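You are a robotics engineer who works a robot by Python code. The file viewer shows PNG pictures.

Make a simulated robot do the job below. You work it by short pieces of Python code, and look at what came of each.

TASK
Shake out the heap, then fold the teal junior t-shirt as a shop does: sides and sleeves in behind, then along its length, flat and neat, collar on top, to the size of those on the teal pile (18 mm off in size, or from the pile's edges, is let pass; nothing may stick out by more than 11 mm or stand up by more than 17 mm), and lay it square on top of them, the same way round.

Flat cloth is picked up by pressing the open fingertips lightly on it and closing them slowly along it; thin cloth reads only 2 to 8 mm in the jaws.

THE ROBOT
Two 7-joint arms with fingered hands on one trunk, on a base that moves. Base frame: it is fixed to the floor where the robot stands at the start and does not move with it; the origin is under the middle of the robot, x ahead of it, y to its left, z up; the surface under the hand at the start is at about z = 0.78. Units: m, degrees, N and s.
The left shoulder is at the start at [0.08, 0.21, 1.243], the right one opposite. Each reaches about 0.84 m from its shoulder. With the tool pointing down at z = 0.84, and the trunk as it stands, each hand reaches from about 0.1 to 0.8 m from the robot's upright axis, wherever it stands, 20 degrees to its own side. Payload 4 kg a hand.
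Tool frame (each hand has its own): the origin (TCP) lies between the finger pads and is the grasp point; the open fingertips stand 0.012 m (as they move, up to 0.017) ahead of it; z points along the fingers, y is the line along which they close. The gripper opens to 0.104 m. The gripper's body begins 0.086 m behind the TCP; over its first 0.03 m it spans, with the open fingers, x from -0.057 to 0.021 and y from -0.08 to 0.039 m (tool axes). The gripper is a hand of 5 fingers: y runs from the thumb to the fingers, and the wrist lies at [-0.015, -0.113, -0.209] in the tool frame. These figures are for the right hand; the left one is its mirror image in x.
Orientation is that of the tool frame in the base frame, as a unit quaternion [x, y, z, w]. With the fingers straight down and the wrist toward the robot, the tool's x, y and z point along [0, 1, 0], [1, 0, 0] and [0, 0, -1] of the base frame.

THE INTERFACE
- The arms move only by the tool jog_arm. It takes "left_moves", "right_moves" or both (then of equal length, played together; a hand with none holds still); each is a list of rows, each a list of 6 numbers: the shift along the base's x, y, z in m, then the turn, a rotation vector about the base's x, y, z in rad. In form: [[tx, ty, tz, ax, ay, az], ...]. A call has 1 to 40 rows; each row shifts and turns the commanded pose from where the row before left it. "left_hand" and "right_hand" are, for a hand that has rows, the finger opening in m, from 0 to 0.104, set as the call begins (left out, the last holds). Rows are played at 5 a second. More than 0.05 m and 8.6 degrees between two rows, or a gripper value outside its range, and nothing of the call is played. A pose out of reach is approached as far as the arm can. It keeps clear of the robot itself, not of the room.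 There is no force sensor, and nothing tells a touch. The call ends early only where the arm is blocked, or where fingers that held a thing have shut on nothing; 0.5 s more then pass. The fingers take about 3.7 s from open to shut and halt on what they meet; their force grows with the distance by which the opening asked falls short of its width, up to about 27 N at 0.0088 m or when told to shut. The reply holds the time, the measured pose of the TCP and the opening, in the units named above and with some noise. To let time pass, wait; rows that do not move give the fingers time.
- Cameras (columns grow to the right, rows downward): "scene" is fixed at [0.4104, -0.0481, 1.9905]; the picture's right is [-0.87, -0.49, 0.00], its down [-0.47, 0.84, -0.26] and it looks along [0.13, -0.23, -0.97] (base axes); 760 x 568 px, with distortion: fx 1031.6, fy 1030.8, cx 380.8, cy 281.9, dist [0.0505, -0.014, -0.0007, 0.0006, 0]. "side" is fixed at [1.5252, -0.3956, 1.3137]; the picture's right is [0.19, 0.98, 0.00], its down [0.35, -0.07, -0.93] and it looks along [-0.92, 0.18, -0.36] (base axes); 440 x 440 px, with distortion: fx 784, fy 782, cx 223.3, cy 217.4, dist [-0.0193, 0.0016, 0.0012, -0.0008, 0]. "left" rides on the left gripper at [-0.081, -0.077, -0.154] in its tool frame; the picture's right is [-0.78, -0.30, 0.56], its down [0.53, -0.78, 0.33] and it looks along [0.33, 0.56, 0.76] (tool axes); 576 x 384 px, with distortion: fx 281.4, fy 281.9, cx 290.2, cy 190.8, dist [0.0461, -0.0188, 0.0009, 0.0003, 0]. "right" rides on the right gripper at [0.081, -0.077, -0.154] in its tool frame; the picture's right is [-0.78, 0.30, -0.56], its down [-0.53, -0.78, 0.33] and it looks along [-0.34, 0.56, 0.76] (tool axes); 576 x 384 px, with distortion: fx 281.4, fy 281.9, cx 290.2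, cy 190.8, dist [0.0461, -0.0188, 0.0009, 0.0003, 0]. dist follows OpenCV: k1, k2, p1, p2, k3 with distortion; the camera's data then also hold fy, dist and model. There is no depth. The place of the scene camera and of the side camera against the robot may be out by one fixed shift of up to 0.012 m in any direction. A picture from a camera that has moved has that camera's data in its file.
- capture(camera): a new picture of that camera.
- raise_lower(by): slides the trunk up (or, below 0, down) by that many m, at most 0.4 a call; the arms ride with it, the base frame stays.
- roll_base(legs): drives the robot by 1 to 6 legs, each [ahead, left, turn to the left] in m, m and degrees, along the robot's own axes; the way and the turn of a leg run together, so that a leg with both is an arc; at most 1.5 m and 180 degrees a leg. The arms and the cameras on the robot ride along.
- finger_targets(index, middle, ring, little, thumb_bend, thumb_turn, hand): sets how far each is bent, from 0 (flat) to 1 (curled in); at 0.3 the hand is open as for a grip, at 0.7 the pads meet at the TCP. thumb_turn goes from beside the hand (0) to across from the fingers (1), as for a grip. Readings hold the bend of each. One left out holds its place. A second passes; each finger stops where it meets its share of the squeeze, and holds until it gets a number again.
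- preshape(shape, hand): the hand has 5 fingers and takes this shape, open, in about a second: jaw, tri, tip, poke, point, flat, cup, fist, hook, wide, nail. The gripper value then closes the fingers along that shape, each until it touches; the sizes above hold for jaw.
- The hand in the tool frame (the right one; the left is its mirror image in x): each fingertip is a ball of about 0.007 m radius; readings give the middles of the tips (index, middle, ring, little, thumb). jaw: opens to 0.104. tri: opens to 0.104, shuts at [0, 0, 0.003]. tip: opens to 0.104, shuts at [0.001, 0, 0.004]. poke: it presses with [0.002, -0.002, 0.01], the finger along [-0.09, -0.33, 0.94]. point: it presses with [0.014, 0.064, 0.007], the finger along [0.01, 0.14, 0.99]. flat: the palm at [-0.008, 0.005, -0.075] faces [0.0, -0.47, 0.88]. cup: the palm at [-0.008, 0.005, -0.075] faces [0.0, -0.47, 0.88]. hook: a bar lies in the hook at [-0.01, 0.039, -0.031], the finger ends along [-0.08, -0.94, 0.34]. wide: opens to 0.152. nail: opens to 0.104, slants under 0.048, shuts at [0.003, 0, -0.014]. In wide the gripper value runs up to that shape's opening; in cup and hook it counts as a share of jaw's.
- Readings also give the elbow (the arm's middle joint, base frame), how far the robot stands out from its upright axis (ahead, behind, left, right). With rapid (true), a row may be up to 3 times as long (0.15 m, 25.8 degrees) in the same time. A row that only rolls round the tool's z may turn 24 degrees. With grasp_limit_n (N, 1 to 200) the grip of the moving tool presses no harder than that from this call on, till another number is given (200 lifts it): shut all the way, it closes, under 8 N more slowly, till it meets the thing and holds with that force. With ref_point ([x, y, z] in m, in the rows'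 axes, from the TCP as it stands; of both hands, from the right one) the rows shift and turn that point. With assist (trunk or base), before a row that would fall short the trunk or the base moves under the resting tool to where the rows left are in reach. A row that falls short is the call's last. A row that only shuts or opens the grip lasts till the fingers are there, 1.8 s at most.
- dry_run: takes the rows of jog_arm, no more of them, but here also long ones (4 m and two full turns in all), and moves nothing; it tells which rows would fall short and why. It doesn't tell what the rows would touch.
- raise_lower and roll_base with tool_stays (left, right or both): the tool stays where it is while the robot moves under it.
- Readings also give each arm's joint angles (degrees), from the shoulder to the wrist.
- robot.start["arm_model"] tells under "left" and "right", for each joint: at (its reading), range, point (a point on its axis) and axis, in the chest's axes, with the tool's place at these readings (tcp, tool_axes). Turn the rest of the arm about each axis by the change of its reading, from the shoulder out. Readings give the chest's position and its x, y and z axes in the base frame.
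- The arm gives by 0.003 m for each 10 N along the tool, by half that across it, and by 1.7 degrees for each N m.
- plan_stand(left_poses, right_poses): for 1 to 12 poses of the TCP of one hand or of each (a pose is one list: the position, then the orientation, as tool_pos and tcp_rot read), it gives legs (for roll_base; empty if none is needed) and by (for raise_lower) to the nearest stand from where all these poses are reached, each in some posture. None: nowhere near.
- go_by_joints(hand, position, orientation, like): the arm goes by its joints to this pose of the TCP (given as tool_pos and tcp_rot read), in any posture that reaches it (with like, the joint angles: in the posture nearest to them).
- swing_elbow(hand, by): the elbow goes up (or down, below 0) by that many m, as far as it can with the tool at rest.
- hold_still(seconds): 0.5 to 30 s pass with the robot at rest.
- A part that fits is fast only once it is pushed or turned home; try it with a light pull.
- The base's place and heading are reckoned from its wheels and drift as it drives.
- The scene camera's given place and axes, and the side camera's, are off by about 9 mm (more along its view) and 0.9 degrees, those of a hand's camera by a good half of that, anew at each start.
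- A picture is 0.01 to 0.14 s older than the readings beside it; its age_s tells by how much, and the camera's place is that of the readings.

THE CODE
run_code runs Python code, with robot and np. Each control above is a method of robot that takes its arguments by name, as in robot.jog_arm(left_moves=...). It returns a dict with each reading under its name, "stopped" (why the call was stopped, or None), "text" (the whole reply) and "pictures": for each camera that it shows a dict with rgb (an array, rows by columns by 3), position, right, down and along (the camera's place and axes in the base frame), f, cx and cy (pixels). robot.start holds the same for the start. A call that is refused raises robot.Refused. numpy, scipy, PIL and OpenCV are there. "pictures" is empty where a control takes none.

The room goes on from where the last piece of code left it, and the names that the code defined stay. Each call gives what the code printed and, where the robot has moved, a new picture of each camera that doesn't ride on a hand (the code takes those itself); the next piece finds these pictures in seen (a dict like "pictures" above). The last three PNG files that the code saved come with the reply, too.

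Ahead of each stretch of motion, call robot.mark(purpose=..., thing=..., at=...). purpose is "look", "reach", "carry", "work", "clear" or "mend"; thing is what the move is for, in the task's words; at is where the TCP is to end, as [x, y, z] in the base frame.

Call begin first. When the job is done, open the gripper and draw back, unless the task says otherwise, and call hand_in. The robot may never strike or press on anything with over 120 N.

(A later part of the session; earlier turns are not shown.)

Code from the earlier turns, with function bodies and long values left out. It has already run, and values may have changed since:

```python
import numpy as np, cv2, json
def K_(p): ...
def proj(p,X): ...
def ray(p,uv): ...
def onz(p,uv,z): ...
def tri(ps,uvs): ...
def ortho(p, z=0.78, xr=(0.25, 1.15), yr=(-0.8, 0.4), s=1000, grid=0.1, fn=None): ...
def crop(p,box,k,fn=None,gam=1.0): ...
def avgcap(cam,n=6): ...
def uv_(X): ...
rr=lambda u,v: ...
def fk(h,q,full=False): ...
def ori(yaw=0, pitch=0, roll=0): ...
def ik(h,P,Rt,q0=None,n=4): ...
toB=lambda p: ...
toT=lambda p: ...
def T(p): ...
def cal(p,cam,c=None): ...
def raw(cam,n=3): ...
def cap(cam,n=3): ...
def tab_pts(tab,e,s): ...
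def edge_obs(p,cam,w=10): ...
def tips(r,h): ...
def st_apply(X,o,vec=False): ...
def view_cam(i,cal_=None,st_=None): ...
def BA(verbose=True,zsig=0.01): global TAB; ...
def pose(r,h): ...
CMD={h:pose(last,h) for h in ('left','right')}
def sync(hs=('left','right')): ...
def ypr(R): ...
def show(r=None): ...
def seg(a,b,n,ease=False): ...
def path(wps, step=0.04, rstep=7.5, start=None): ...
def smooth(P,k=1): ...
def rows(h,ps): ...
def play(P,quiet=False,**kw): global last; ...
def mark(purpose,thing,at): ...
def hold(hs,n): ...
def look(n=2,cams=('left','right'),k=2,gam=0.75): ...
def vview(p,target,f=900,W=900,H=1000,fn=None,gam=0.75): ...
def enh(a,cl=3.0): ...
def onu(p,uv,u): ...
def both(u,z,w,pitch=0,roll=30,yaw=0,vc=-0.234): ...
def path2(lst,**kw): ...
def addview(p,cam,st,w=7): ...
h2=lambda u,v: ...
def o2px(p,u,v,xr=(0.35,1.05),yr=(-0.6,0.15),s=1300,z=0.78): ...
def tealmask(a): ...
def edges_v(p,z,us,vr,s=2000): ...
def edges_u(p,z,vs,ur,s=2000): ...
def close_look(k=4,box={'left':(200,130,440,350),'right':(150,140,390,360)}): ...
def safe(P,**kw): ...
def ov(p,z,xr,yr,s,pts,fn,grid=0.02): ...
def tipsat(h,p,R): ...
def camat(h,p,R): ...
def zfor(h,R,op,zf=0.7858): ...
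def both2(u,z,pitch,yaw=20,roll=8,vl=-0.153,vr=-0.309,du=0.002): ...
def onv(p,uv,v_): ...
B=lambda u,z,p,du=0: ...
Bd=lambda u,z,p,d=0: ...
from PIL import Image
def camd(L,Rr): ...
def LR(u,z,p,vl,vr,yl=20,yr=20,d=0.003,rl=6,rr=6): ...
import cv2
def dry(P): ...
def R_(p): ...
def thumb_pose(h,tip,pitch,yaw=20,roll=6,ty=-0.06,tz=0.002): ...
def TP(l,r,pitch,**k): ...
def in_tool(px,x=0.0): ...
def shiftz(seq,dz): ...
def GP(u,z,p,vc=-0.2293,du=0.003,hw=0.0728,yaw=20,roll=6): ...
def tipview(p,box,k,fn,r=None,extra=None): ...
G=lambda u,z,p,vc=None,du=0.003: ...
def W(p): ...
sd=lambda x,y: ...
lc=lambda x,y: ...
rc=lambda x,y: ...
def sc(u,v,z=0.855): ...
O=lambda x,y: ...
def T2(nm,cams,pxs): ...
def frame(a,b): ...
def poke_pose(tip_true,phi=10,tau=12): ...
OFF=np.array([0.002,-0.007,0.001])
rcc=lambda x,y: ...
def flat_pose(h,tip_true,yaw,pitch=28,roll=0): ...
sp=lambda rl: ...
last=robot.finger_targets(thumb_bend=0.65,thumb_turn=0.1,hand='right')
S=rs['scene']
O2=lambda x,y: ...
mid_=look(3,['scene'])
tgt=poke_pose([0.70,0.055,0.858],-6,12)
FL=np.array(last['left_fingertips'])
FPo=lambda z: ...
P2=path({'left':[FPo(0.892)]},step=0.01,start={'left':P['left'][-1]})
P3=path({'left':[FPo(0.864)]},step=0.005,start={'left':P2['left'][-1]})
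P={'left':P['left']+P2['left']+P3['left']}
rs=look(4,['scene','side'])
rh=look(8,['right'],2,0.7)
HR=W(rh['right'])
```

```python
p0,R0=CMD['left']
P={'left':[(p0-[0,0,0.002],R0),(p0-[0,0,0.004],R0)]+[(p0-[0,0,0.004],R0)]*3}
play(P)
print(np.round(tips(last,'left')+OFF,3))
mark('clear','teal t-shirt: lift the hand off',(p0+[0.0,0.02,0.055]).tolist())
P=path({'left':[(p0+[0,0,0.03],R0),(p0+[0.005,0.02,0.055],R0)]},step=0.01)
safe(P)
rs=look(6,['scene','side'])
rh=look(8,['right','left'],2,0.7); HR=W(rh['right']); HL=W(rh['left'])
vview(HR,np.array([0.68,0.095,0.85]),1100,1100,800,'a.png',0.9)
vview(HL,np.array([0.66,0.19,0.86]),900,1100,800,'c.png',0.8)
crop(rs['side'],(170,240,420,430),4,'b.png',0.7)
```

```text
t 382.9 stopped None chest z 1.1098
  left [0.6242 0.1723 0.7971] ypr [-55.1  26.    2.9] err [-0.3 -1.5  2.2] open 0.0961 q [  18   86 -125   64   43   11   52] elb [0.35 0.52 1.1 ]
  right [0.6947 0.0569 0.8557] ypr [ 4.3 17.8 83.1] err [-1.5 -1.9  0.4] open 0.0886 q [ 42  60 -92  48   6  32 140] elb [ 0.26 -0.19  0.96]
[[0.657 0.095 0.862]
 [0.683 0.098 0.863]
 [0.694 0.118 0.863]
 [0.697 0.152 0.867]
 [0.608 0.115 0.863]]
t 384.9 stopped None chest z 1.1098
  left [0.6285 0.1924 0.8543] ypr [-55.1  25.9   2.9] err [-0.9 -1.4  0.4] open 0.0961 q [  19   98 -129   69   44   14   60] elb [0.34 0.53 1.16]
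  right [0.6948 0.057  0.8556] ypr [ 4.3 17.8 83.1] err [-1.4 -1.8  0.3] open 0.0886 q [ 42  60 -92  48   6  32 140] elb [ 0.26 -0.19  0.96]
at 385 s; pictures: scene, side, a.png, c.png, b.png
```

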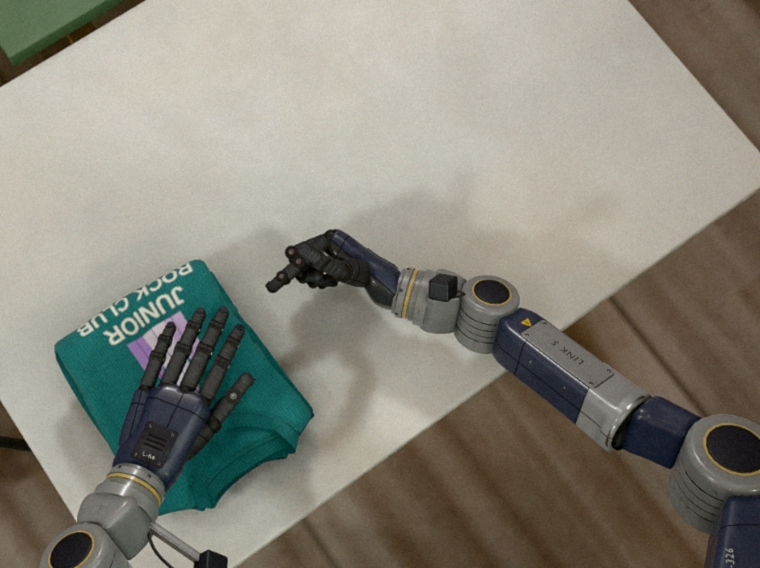

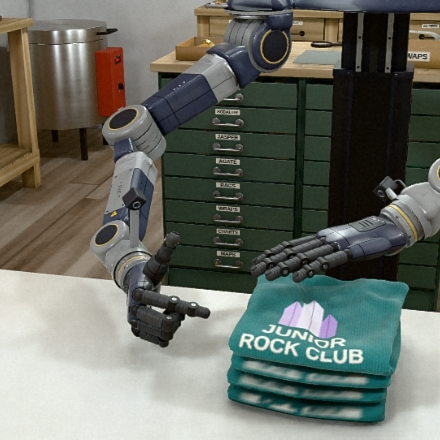

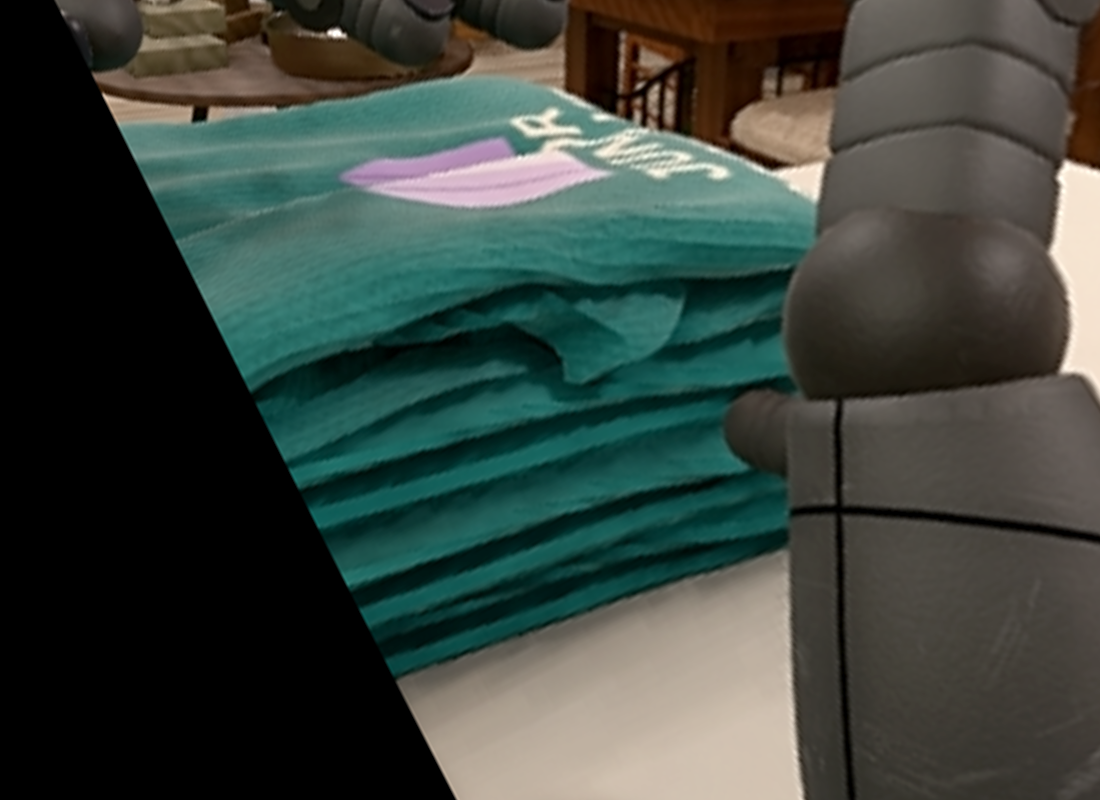

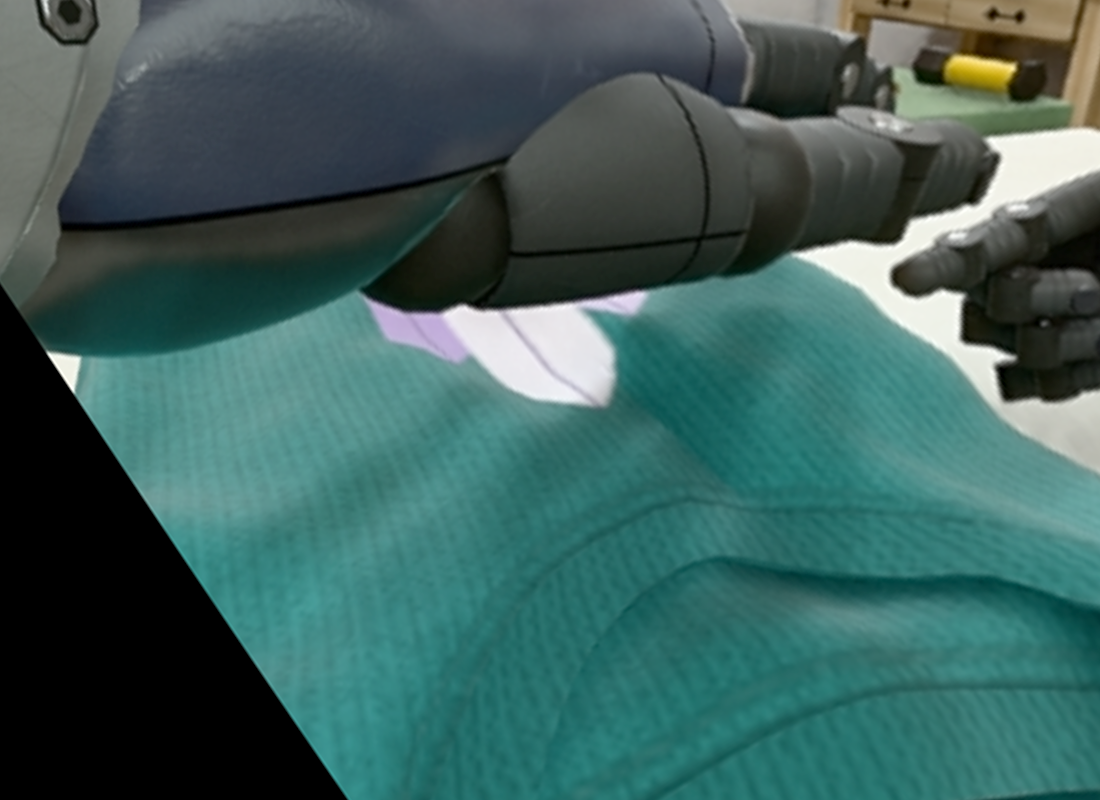

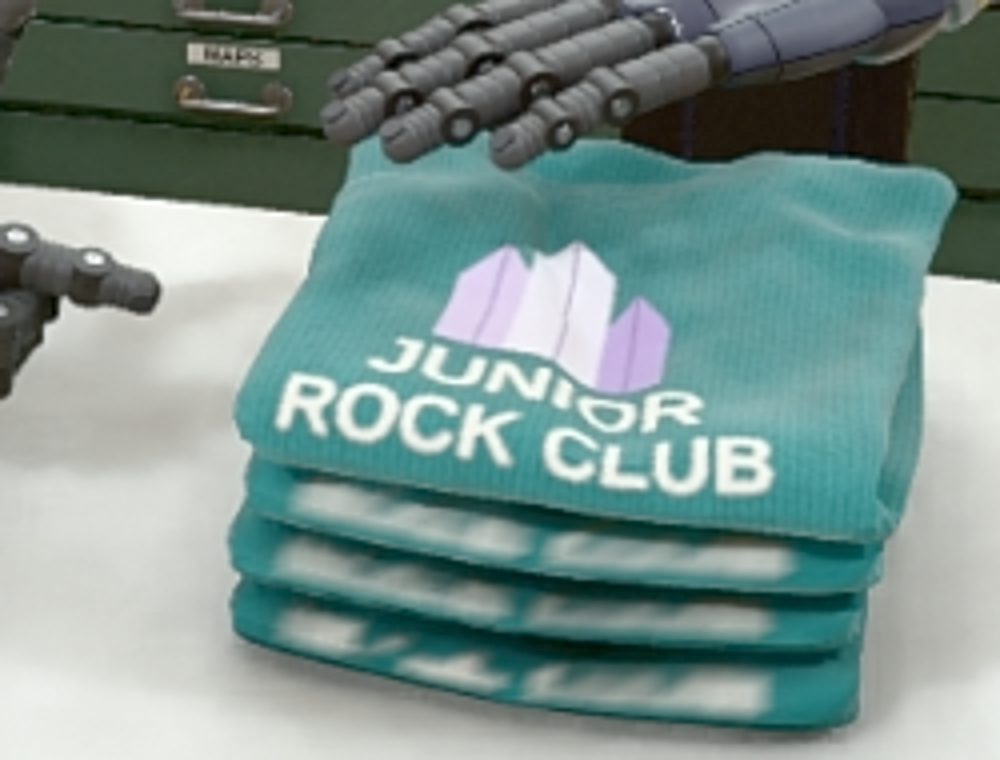

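```python
def hgrid(cam,box,k,fn,lines):
    crop(cam,box,k,fn,0.8)
    a=np.array(Image.open(fn).convert('RGB'))
    for v,z,col in lines:
        X=np.array([[u,v,z] for u in np.arange(0.60,0.79,0.01)])
        q=np.array([np.array(proj(cam,x)).reshape(-1) for x in X])
        pts=((q-[box[0],box[1]]+.5)*k).astype(np.int32)
        cv2.polylines(a,[pts],False,col,1)
        cv2.putText(a,'%.2f'%z,tuple(int(t) for t in pts[-1]),0,0.45,col,1)
        for i in (5,10,15): cv2.circle(a,tuple(int(t) for t in pts[i]),3,col,-1)
    Image.fromarray(a).save(fn)
hgrid(HR,(100,190,320,384),5,'a.png',[(0.103,z,(255,0,0)) for z in (0.84,0.85,0.86,0.87,0.88)])
crop(rs['scene'],(40,240,330,530),4,'b.png',0.7)
```

```text
at 385 s; pictures: a.png, b.png
```

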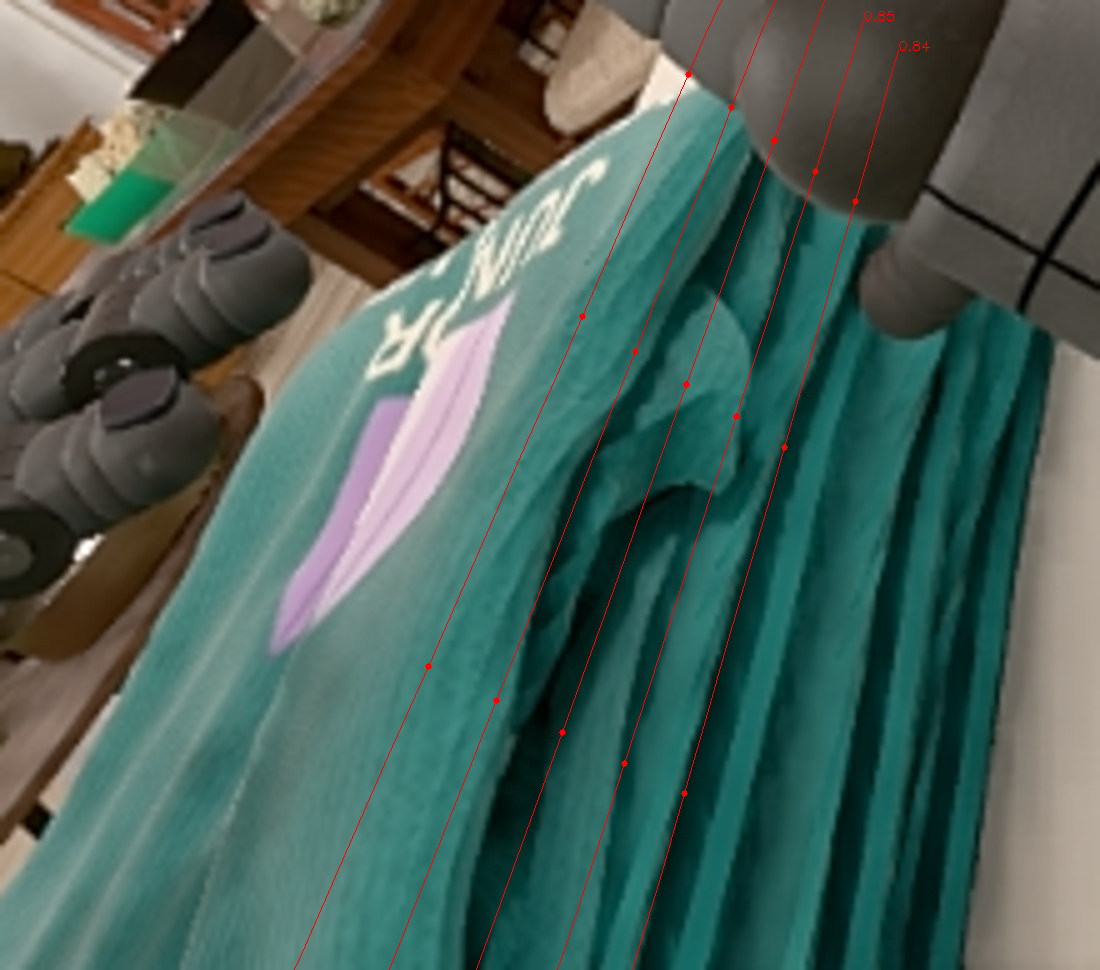

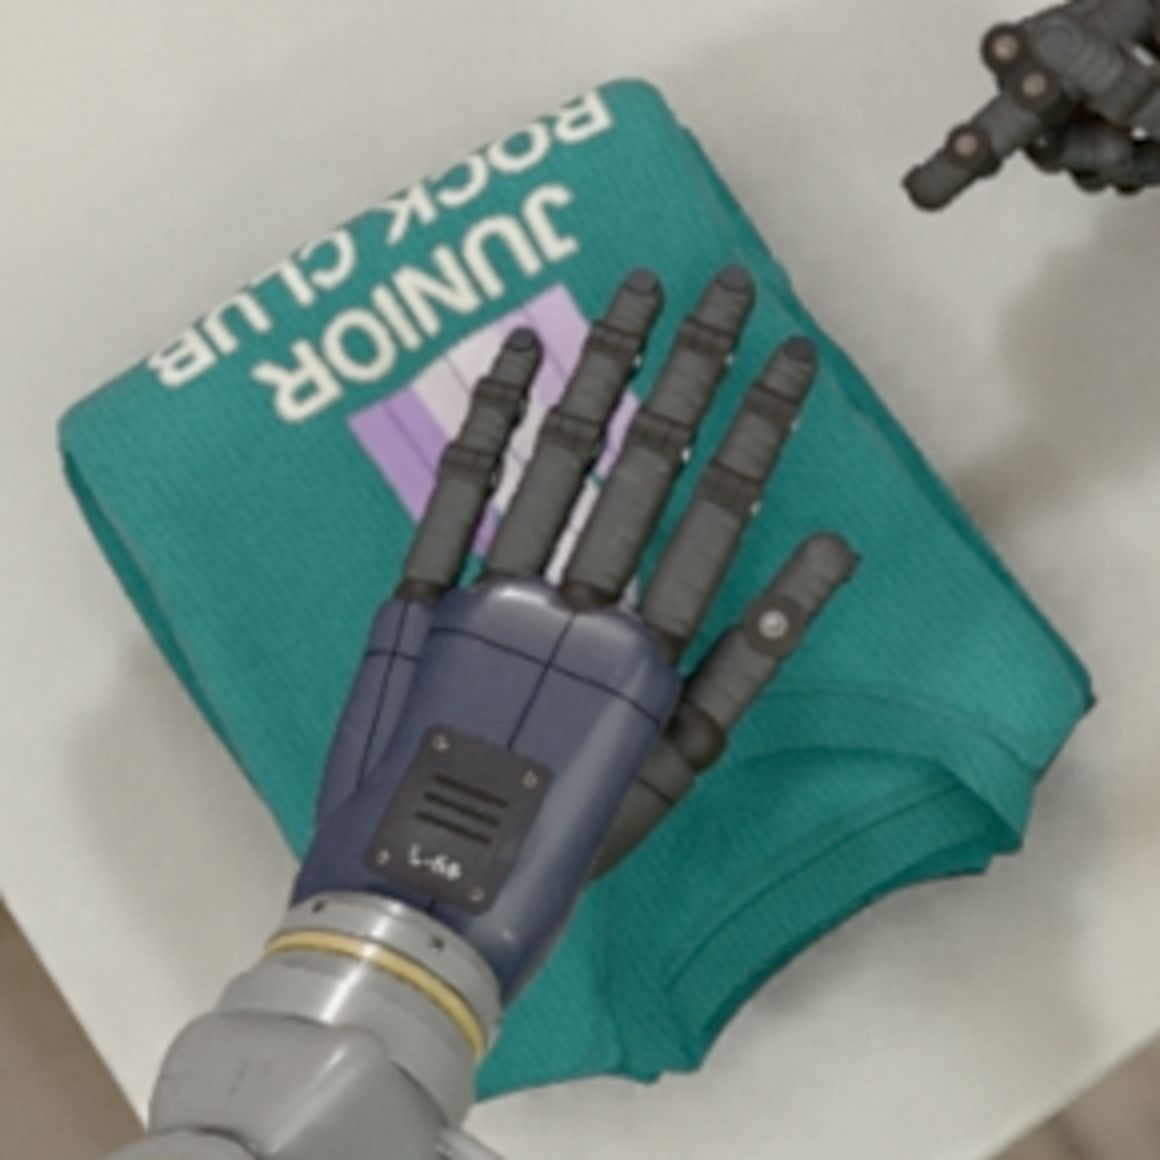

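```python
def pat(u,v,yaw,zb,ztop=0.885,pitch=25,hover=0.905,nh=3):
    F=lambda z:flat_pose('left',[u,v,z],yaw,pitch,3)
    P=path({'left':[F(hover)]},step=0.025,rstep=6)
    P2=path({'left':[F(ztop)]},step=0.012,start={'left':P['left'][-1]})
    P3=path({'left':[F(zb)]},step=0.005,start={'left':P2['left'][-1]})
    mark('work','teal t-shirt: pat flat',F(zb)[0].tolist())
    safe({'left':P['left']+P2['left']+P3['left']+[F(zb)]*nh},quiet=True)
    print('pressed',np.round(tips(last,'left')+OFF,3)[:,2],'err z mm',round(1000*(toT(np.array(last['left_tool_pos']))[2]-F(zb)[0][2]),1))
    return F
F=pat(0.688,0.124,-55,0.853)
mark('work','teal t-shirt: pat flat',F(0.905)[0].tolist())
safe(path({'left':[F(0.905)]},step=0.013),quiet=True)
F=pat(0.778,0.135,-35,0.851)
r1=look(3,['scene','side'])
mark('clear','teal t-shirt: lift the hand off',F(0.93)[0].tolist())
safe(path({'left':[F(0.89),flat_pose('left',[0.74,0.17,0.935],-35,27,3)]},step=0.014))
rs=look(6,['scene','side'])
rh=look(8,['right','left'],2,0.7); HR=W(rh['right']); HL=W(rh['left'])
hgrid(HR,(100,190,320,384),5,'a.png',[(0.103,z,(255,0,0)) for z in (0.84,0.85,0.86,0.87,0.88)])
ortho(rs['scene'],0.86,(0.50,0.84),(0.0,0.34),2800,0.02,'c.png')
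crop(rs['side'],(170,240,420,430),4,'b.png',0.7)
```

```text
pressed [0.86  0.862 0.863 0.864 0.861] err z mm 5.9
pressed [0.862 0.86  0.864 0.864 0.861] err z mm 7.6
t 395.7 stopped None chest z 1.1098
  left [0.6621 0.2186 0.8686] ypr [-34.9  27.    3.2] err [-0.8 -1.2  0.2] open 0.0 q [  26   86 -107   75   35  -16   58] elb [0.33 0.56 1.1 ]
  right [0.6949 0.0571 0.8557] ypr [ 4.3 17.8 83.1] err [-1.3 -1.7  0.4] open 0.0886 q [ 42  60 -92  48   6  32 140] elb [ 0.26 -0.19  0.96]
at 396 s; pictures: scene, side, a.png, c.png, b.png
```

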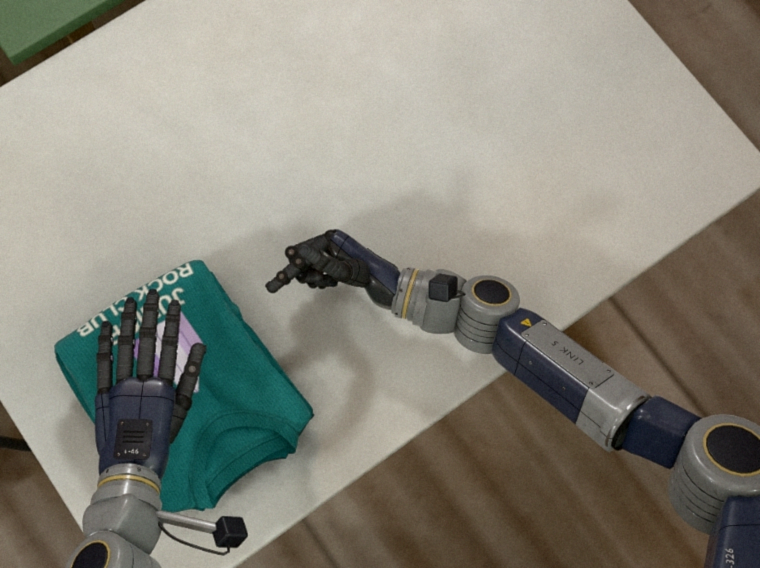

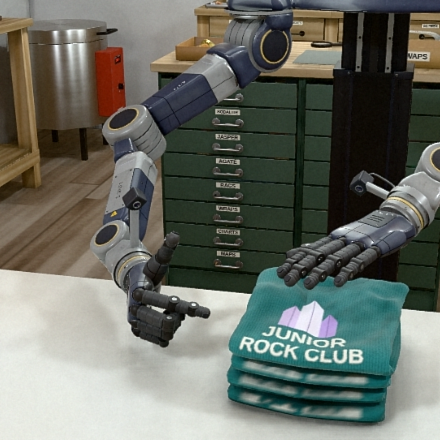

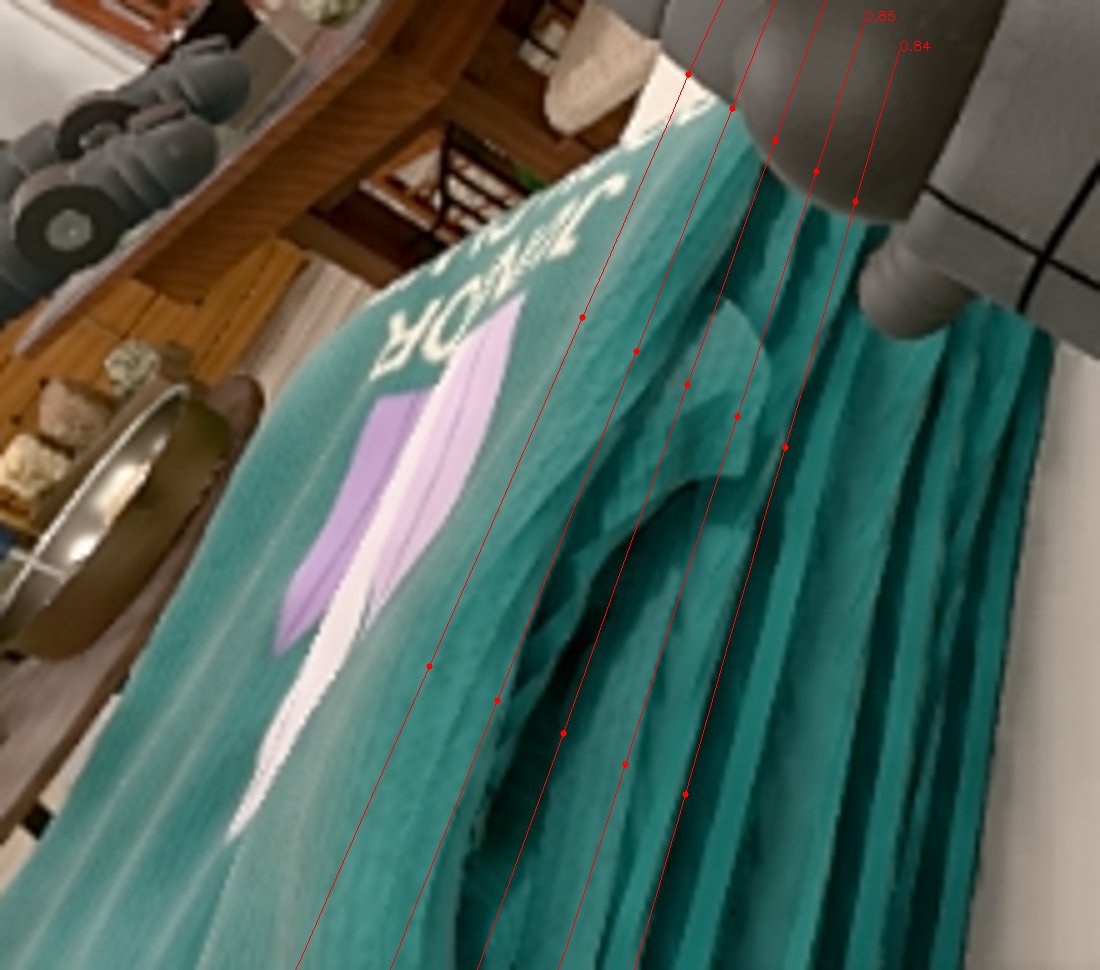

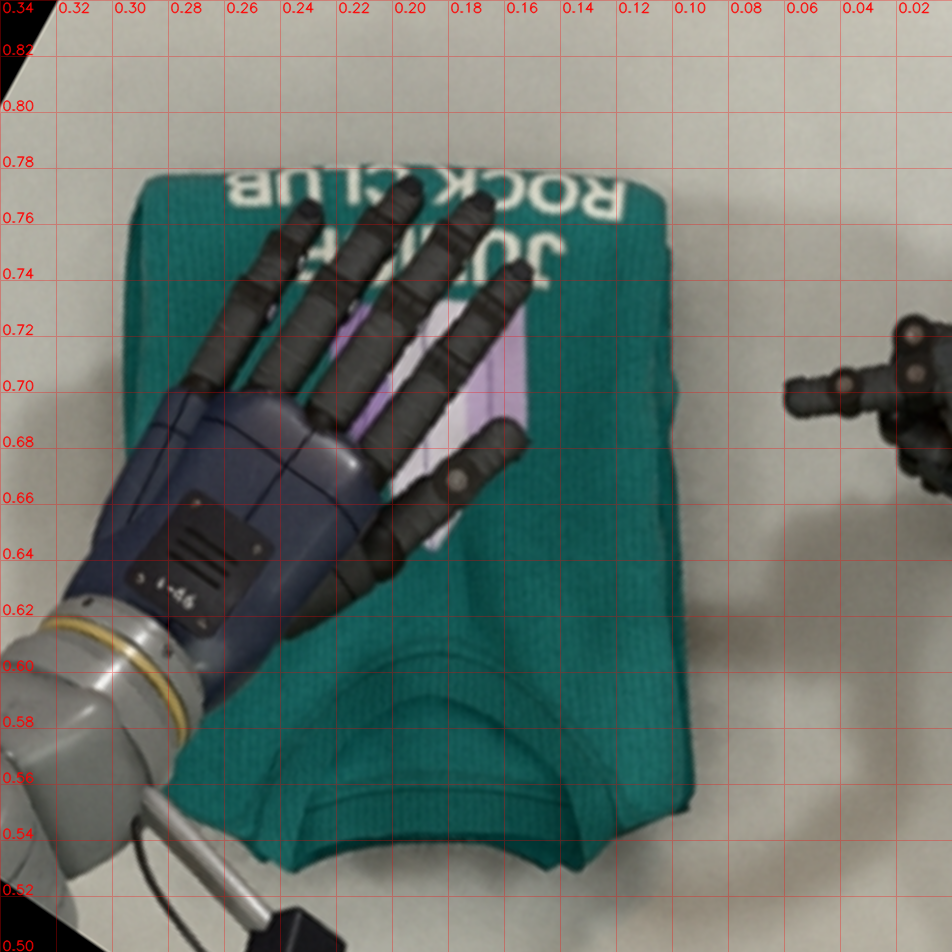

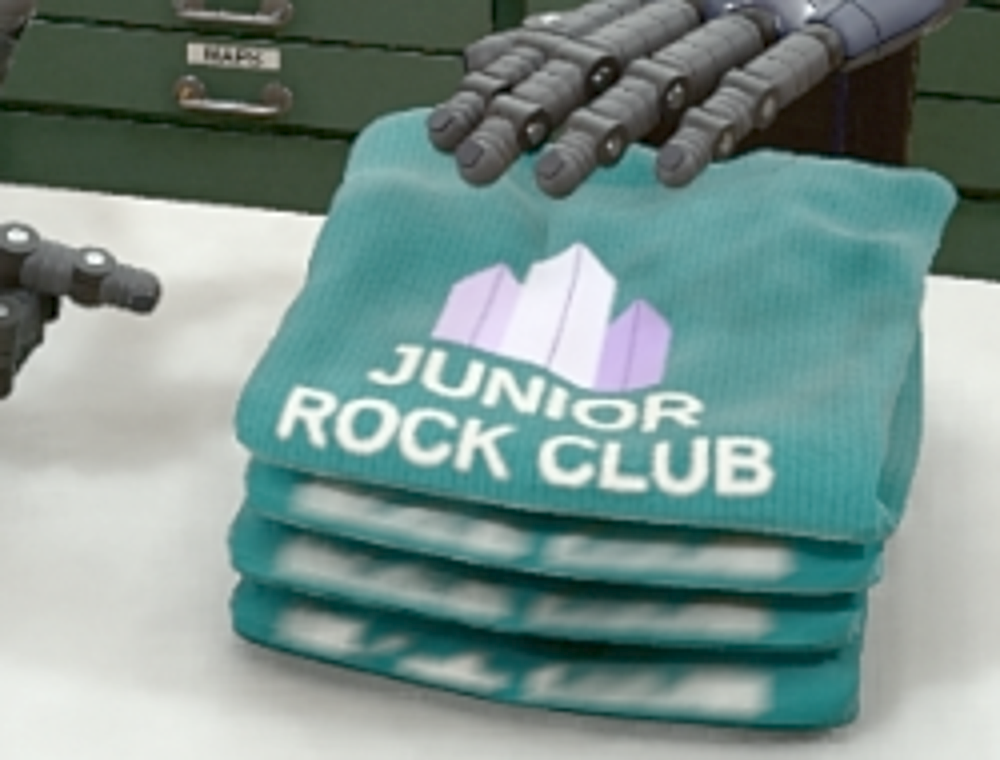

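```python
show()
```

```text
t 395.7 stopped None chest z 1.1098
  left [0.6621 0.2186 0.8686] ypr [-34.9  27.    3.2] err [-0.8 -1.2  0.2] open 0.0 q [  26   86 -107   75   35  -16   58] elb [0.33 0.56 1.1 ]
  right [0.6949 0.0571 0.8557] ypr [ 4.3 17.8 83.1] err [-1.3 -1.7  0.4] open 0.0886 q [ 42  60 -92  48   6  32 140] elb [ 0.26 -0.19  0.96]
at 396 s; pictures: none, as the robot has not moved
```

```python
sc=cap('scene',3); sd=cap('side',3)
ortho(sc,0.866,(0.45,0.87),(0.0,0.40),2000,0.05,'a.png')
crop(sd,(0,0,440,440),2.2,'b.png',0.8)
rc=cap('right',3); crop(rc,(0,0,576,384),2,'c.png',0.75)
```

```text
at 396 s; pictures: a.png, b.png, c.png
```

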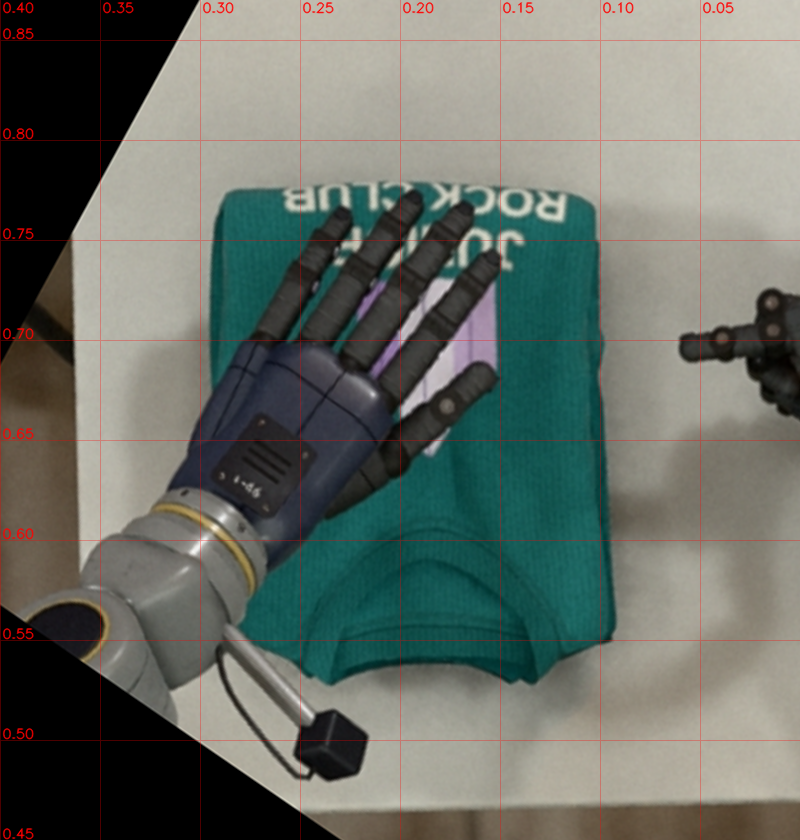

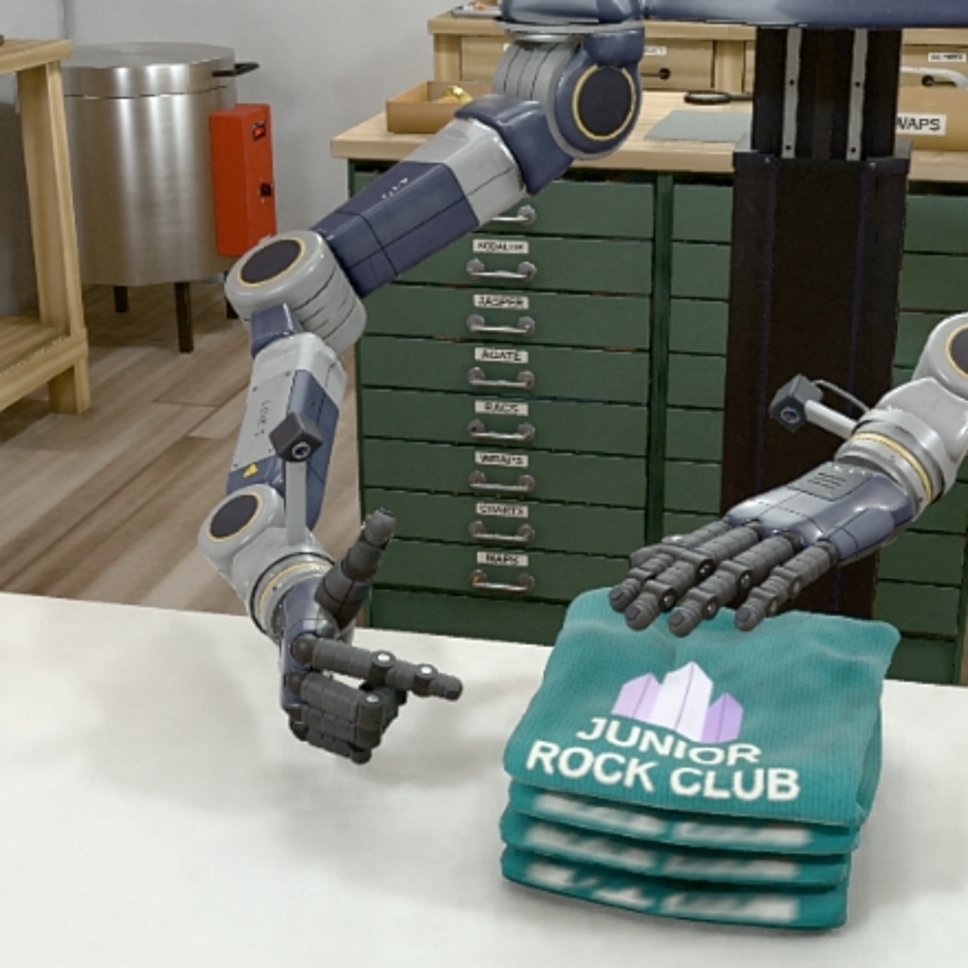

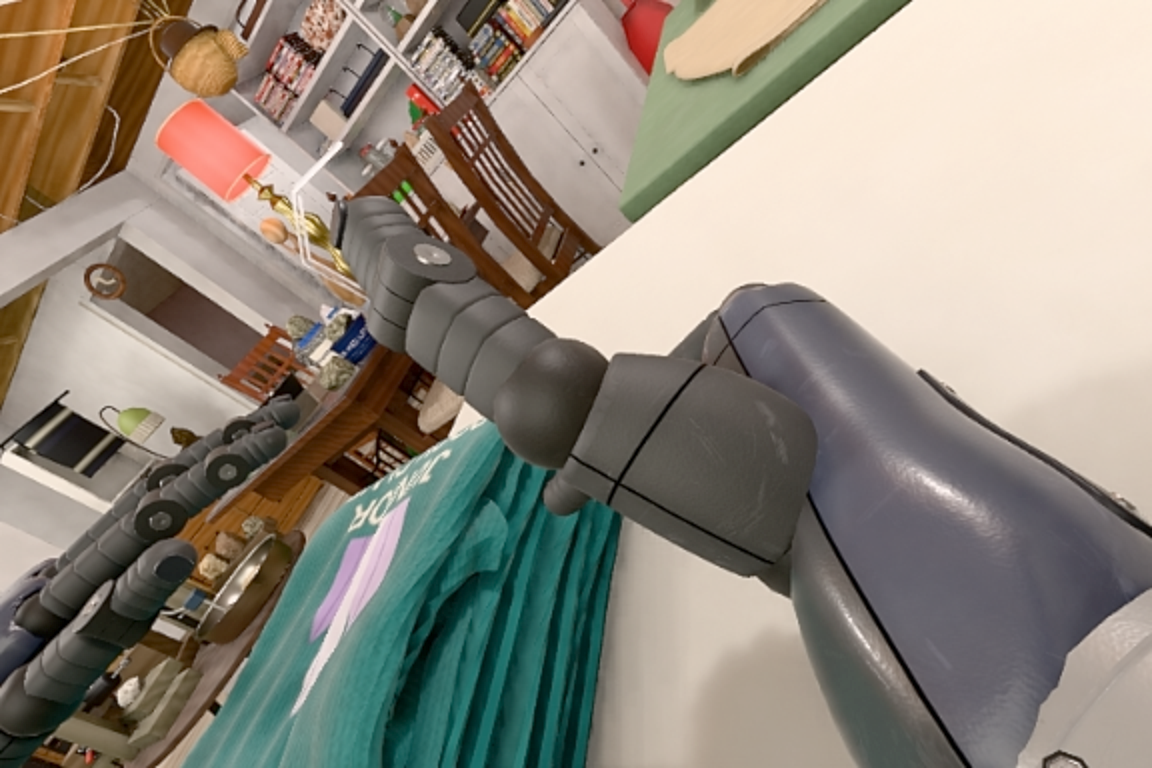

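```python
p,R=flat_pose('left',[0.665,0.112,0.856],-55,25,3)
print(p)
for t in FL: print(np.round(p+R@t+OFF,3))
print(np.round(tips(last,'right')+OFF,3))
```

```text
[0.60570772 0.18663201 0.79247708]
[0.64  0.108 0.856]
[0.665 0.112 0.856]
[0.677 0.132 0.86 ]
[0.68  0.166 0.862]
[0.59  0.128 0.858]
[[ 0.698  0.053  0.859]
 [ 0.684  0.004  0.853]
 [ 0.677 -0.005  0.838]
 [ 0.675 -0.013  0.827]
 [ 0.689  0.011  0.953]]
at 396 s; pictures: none, as the robot has not moved
```

```python
F=pat(0.665,0.114,-55,0.856,hover=0.91,nh=4)
P=path({'left':[F(0.89)]},step=0.009)
P2=path({'left':[flat_pose('left',[0.68,0.17,0.95],-42,27,3)]},step=0.025,rstep=6,start={'left':P['left'][-1]})
mark('clear','teal t-shirt',P2['left'][-1][0].tolist())
safe({'left':P['left']+P2['left']})
sc=cap('scene',3); sd=cap('side',3)
ortho(sc,0.866,(0.45,0.87),(0.0,0.40),2000,0.05,'a.png')
crop(sd,(200,240,440,440),4.5,'b.png',0.8)
rc=cap('right',3); crop(rc,(0,150,350,384),3.2,'c.png',0.75)
```

```text
pressed [0.861 0.86  0.864 0.865 0.862] err z mm 3.4
t 402.7 stopped None chest z 1.1098
  left [0.6065 0.2271 0.8832] ypr [-42.1  27.1   3.1] err [-2.3 -1.6 -0.2] open 0.0961 q [  34   90 -109   87   38  -12   53] elb [0.3  0.6  1.12]
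  right [0.6949 0.0571 0.8556] ypr [ 4.3 17.8 83.1] err [-1.3 -1.7  0.3] open 0.0886 q [ 42  60 -92  48   6  32 140] elb [ 0.26 -0.19  0.96]
at 403 s; pictures: scene, side, a.png, b.png, c.png
```

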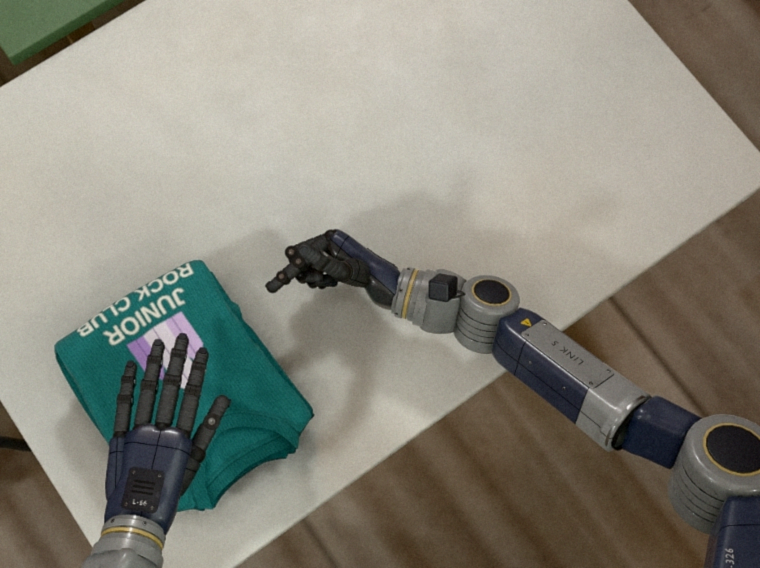

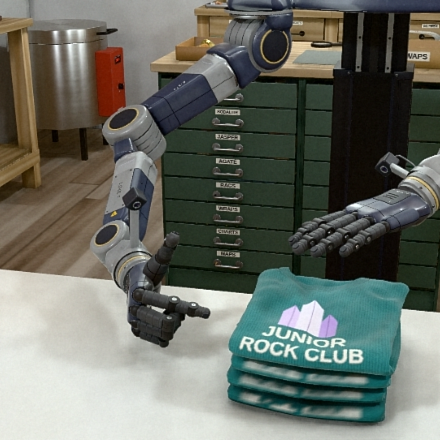

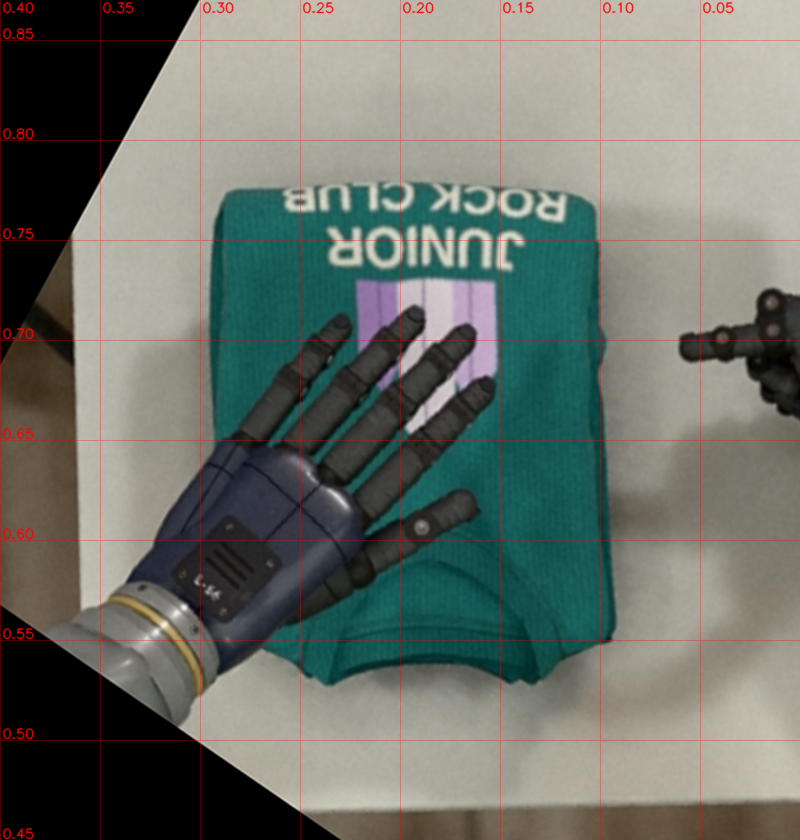

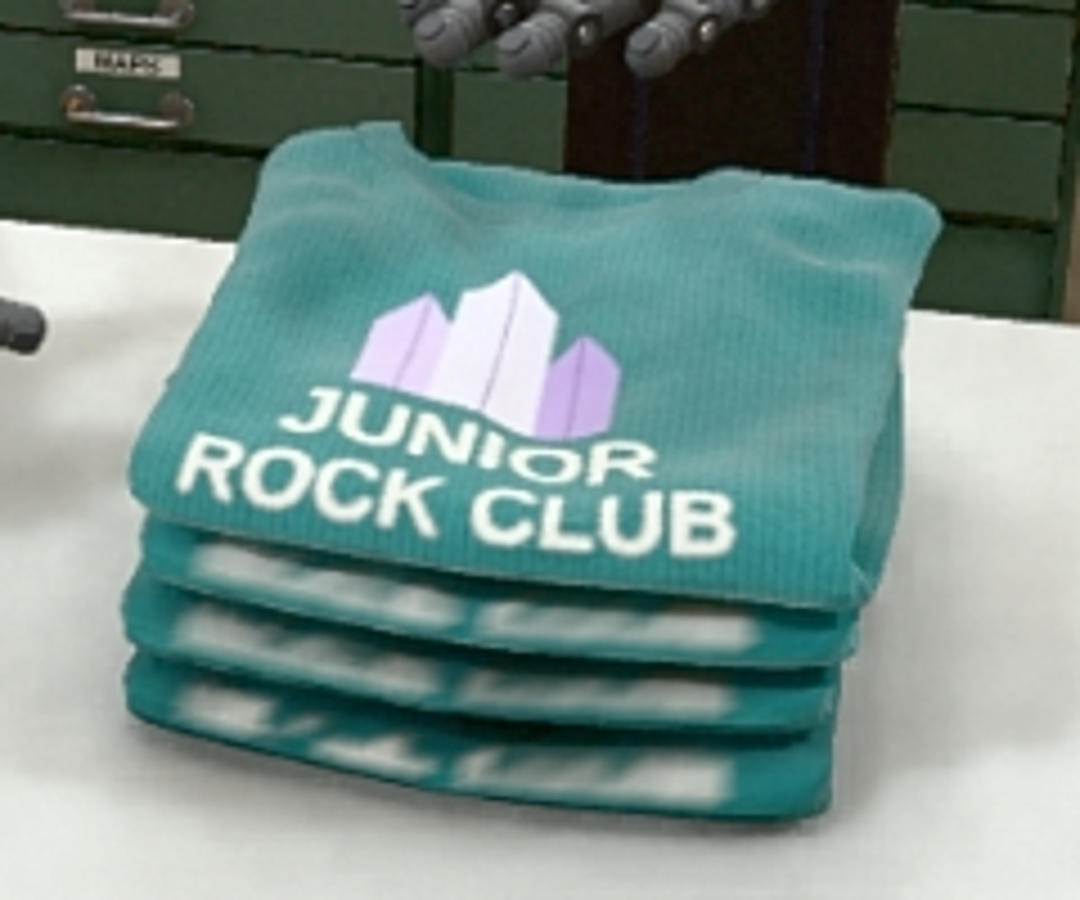

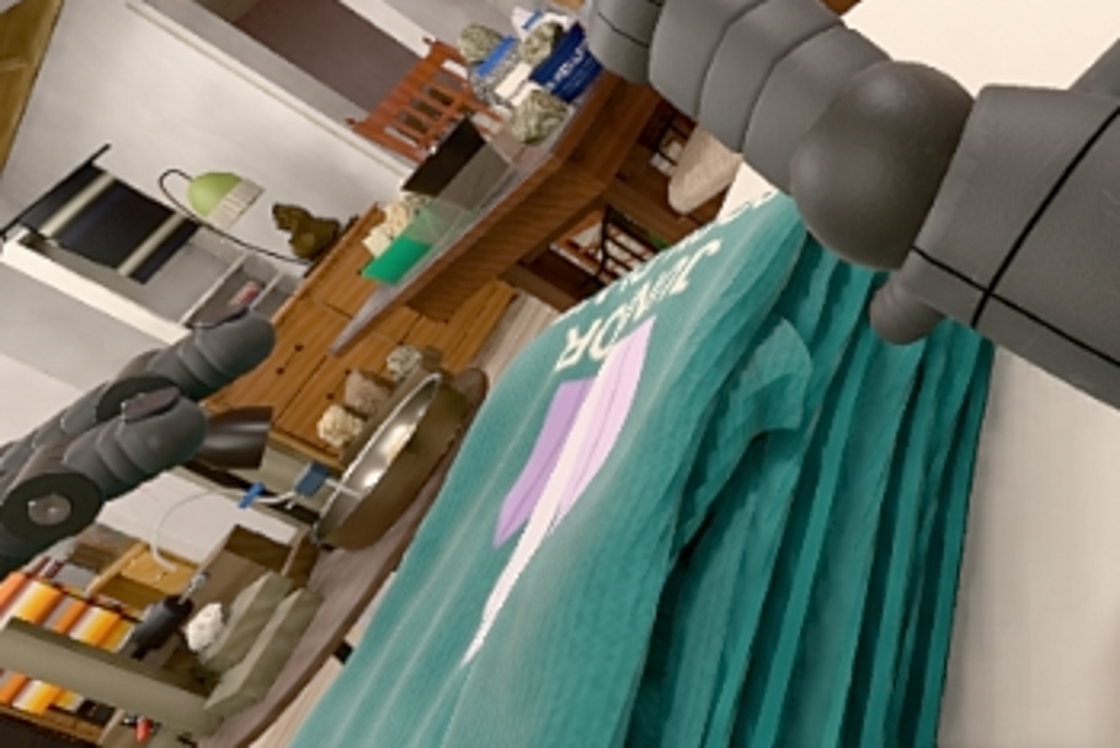

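```python
hgrid(W(rc),(60,200,330,384),4,'a.png',[(0.10,0.84,(255,255,0)),(0.10,0.86,(255,0,0)),(0.10,0.88,(0,0,255))])
# silhouette of the shoulder end in the side picture
im=sd['rgb'].astype(int)
for x in range(258,412,6):
    col=im[255:330,x]
    m=(col[:,1]-col[:,0]>35)&(col[:,2]-col[:,0]>25)&(col[:,1]>80)
    y=np.argmax(m)+255
    print(x,y,[np.round(onu(sd,(x,y-0.5),u),3) for u in (0.535,0.555)])
```

```text
258 280 [array([[0.535, 0.089, 0.833]]), array([[0.555, 0.093, 0.843]])]
264 271 [array([[0.535, 0.097, 0.849]]), array([[0.555, 0.101, 0.858]])]
270 269 [array([[0.535, 0.106, 0.853]]), array([[0.555, 0.11 , 0.862]])]
276 269 [array([[0.535, 0.115, 0.854]]), array([[0.555, 0.119, 0.863]])]
282 268 [array([[0.535, 0.124, 0.856]]), array([[0.555, 0.127, 0.866]])]
288 269 [array([[0.535, 0.133, 0.856]]), array([[0.555, 0.136, 0.865]])]
294 275 [array([[0.535, 0.142, 0.847]]), array([[0.555, 0.145, 0.857]])]
300 276 [array([[0.535, 0.15 , 0.847]]), array([[0.555, 0.153, 0.856]])]
306 277 [array([[0.535, 0.159, 0.846]]), array([[0.555, 0.162, 0.855]])]
312 277 [array([[0.535, 0.168, 0.847]]), array([[0.555, 0.17 , 0.856]])]
318 278 [array([[0.535, 0.176, 0.846]]), array([[0.555, 0.179, 0.856]])]
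324 280 [array([[0.535, 0.185, 0.844]]), array([[0.555, 0.187, 0.854]])]
330 280 [array([[0.535, 0.194, 0.845]]), array([[0.555, 0.196, 0.855]])]
336 281 [array([[0.535, 0.202, 0.844]]), array([[0.555, 0.204, 0.854]])]
342 281 [array([[0.535, 0.211, 0.845]]), array([[0.555, 0.212, 0.855]])]
348 281 [array([[0.535, 0.219, 0.846]]), array([[0.555, 0.221, 0.856]])]
354 280 [array([[0.535, 0.227, 0.849]]), array([[0.555, 0.229, 0.858]])]
360 279 [array([[0.535, 0.236, 0.851]]), array([[0.555, 0.237, 0.861]])]
366 279 [array([[0.535, 0.244, 0.852]]), array([[0.555, 0.245, 0.862]])]
372 280 [array([[0.535, 0.252, 0.852]]), array([[0.555, 0.253, 0.861]])]
378 280 [array([[0.535, 0.261, 0.853]]), array([[0.555, 0.261, 0.862]])]
384 281 [array([[0.535, 0.269, 0.852]]), array([[0.555, 0.269, 0.861]])]
390 282 [array([[0.535, 0.277, 0.851]]), array([[0.555, 0.278, 0.861]])]
396 283 [array([[0.535, 0.286, 0.851]]), array([[0.555, 0.286, 0.86 ]])]
402 283 [array([[0.535, 0.294, 0.852]]), array([[0.555, 0.294, 0.861]])]
408 288 [array([[0.535, 0.302, 0.845]]), array([[0.555, 0.302, 0.854]])]
at 403 s; pictures: a.png
```

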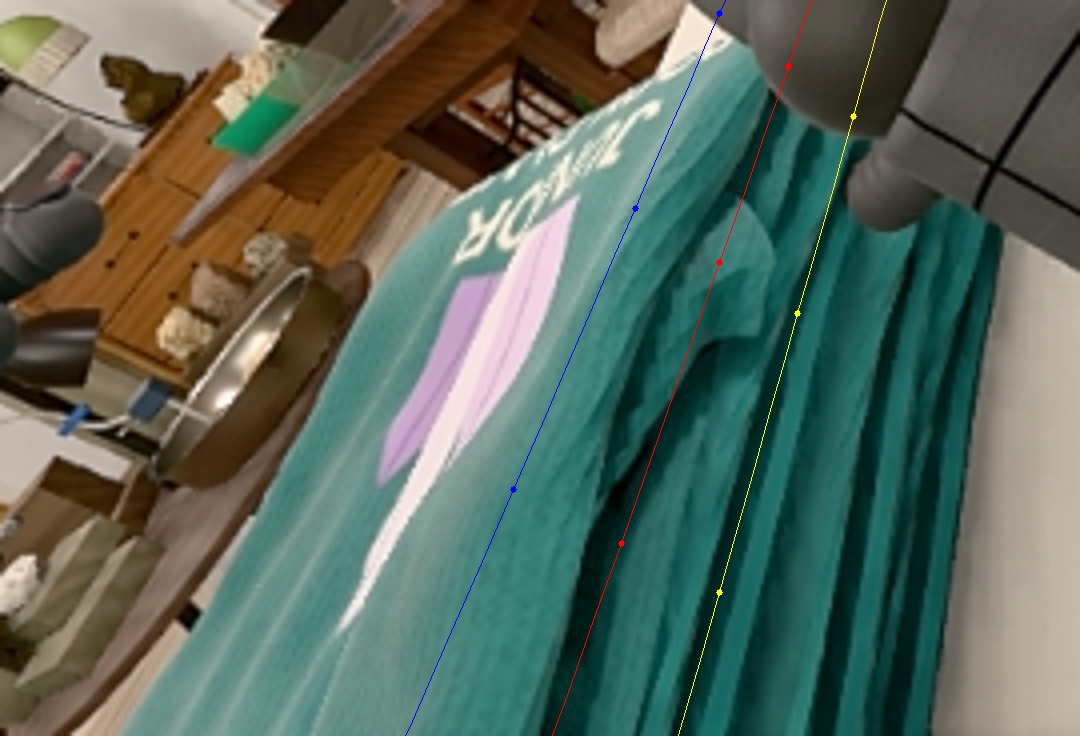

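```python
wl=[((0.55,0.29,0.94),ori(-33,32,2)),((0.46,0.40,1.0),ori(-15,40,0))]
wr=[((0.66,0.0,0.89),ori(4,20,72)),((0.53,-0.10,0.99),ori(4,35,35))]
P=path({'left':wl,'right':wr},step=0.03,rstep=7)
print(len(P['left']))
r=robot.dry_run(**{h+'_moves':rows(h,ps[:40]) for h,ps in P.items()});print(r['text'])
```

```text
11
every row is in reach
left fingertips at the last pose, as now bent (base frame): [[0.62, 0.122, 1.081], [0.643, 0.131, 1.083], [0.651, 0.155, 1.082], [0.646, 0.188, 1.077], [0.568, 0.128, 1.073]]
right fingertips at the last pose, as now bent (base frame): [[0.44, -0.313, 0.99], [0.398, -0.332, 1.015], [0.385, -0.344, 1.01], [0.376, -0.354, 1.007], [0.43, -0.261, 1.079]]
at 403 s; pictures: scene, side
```

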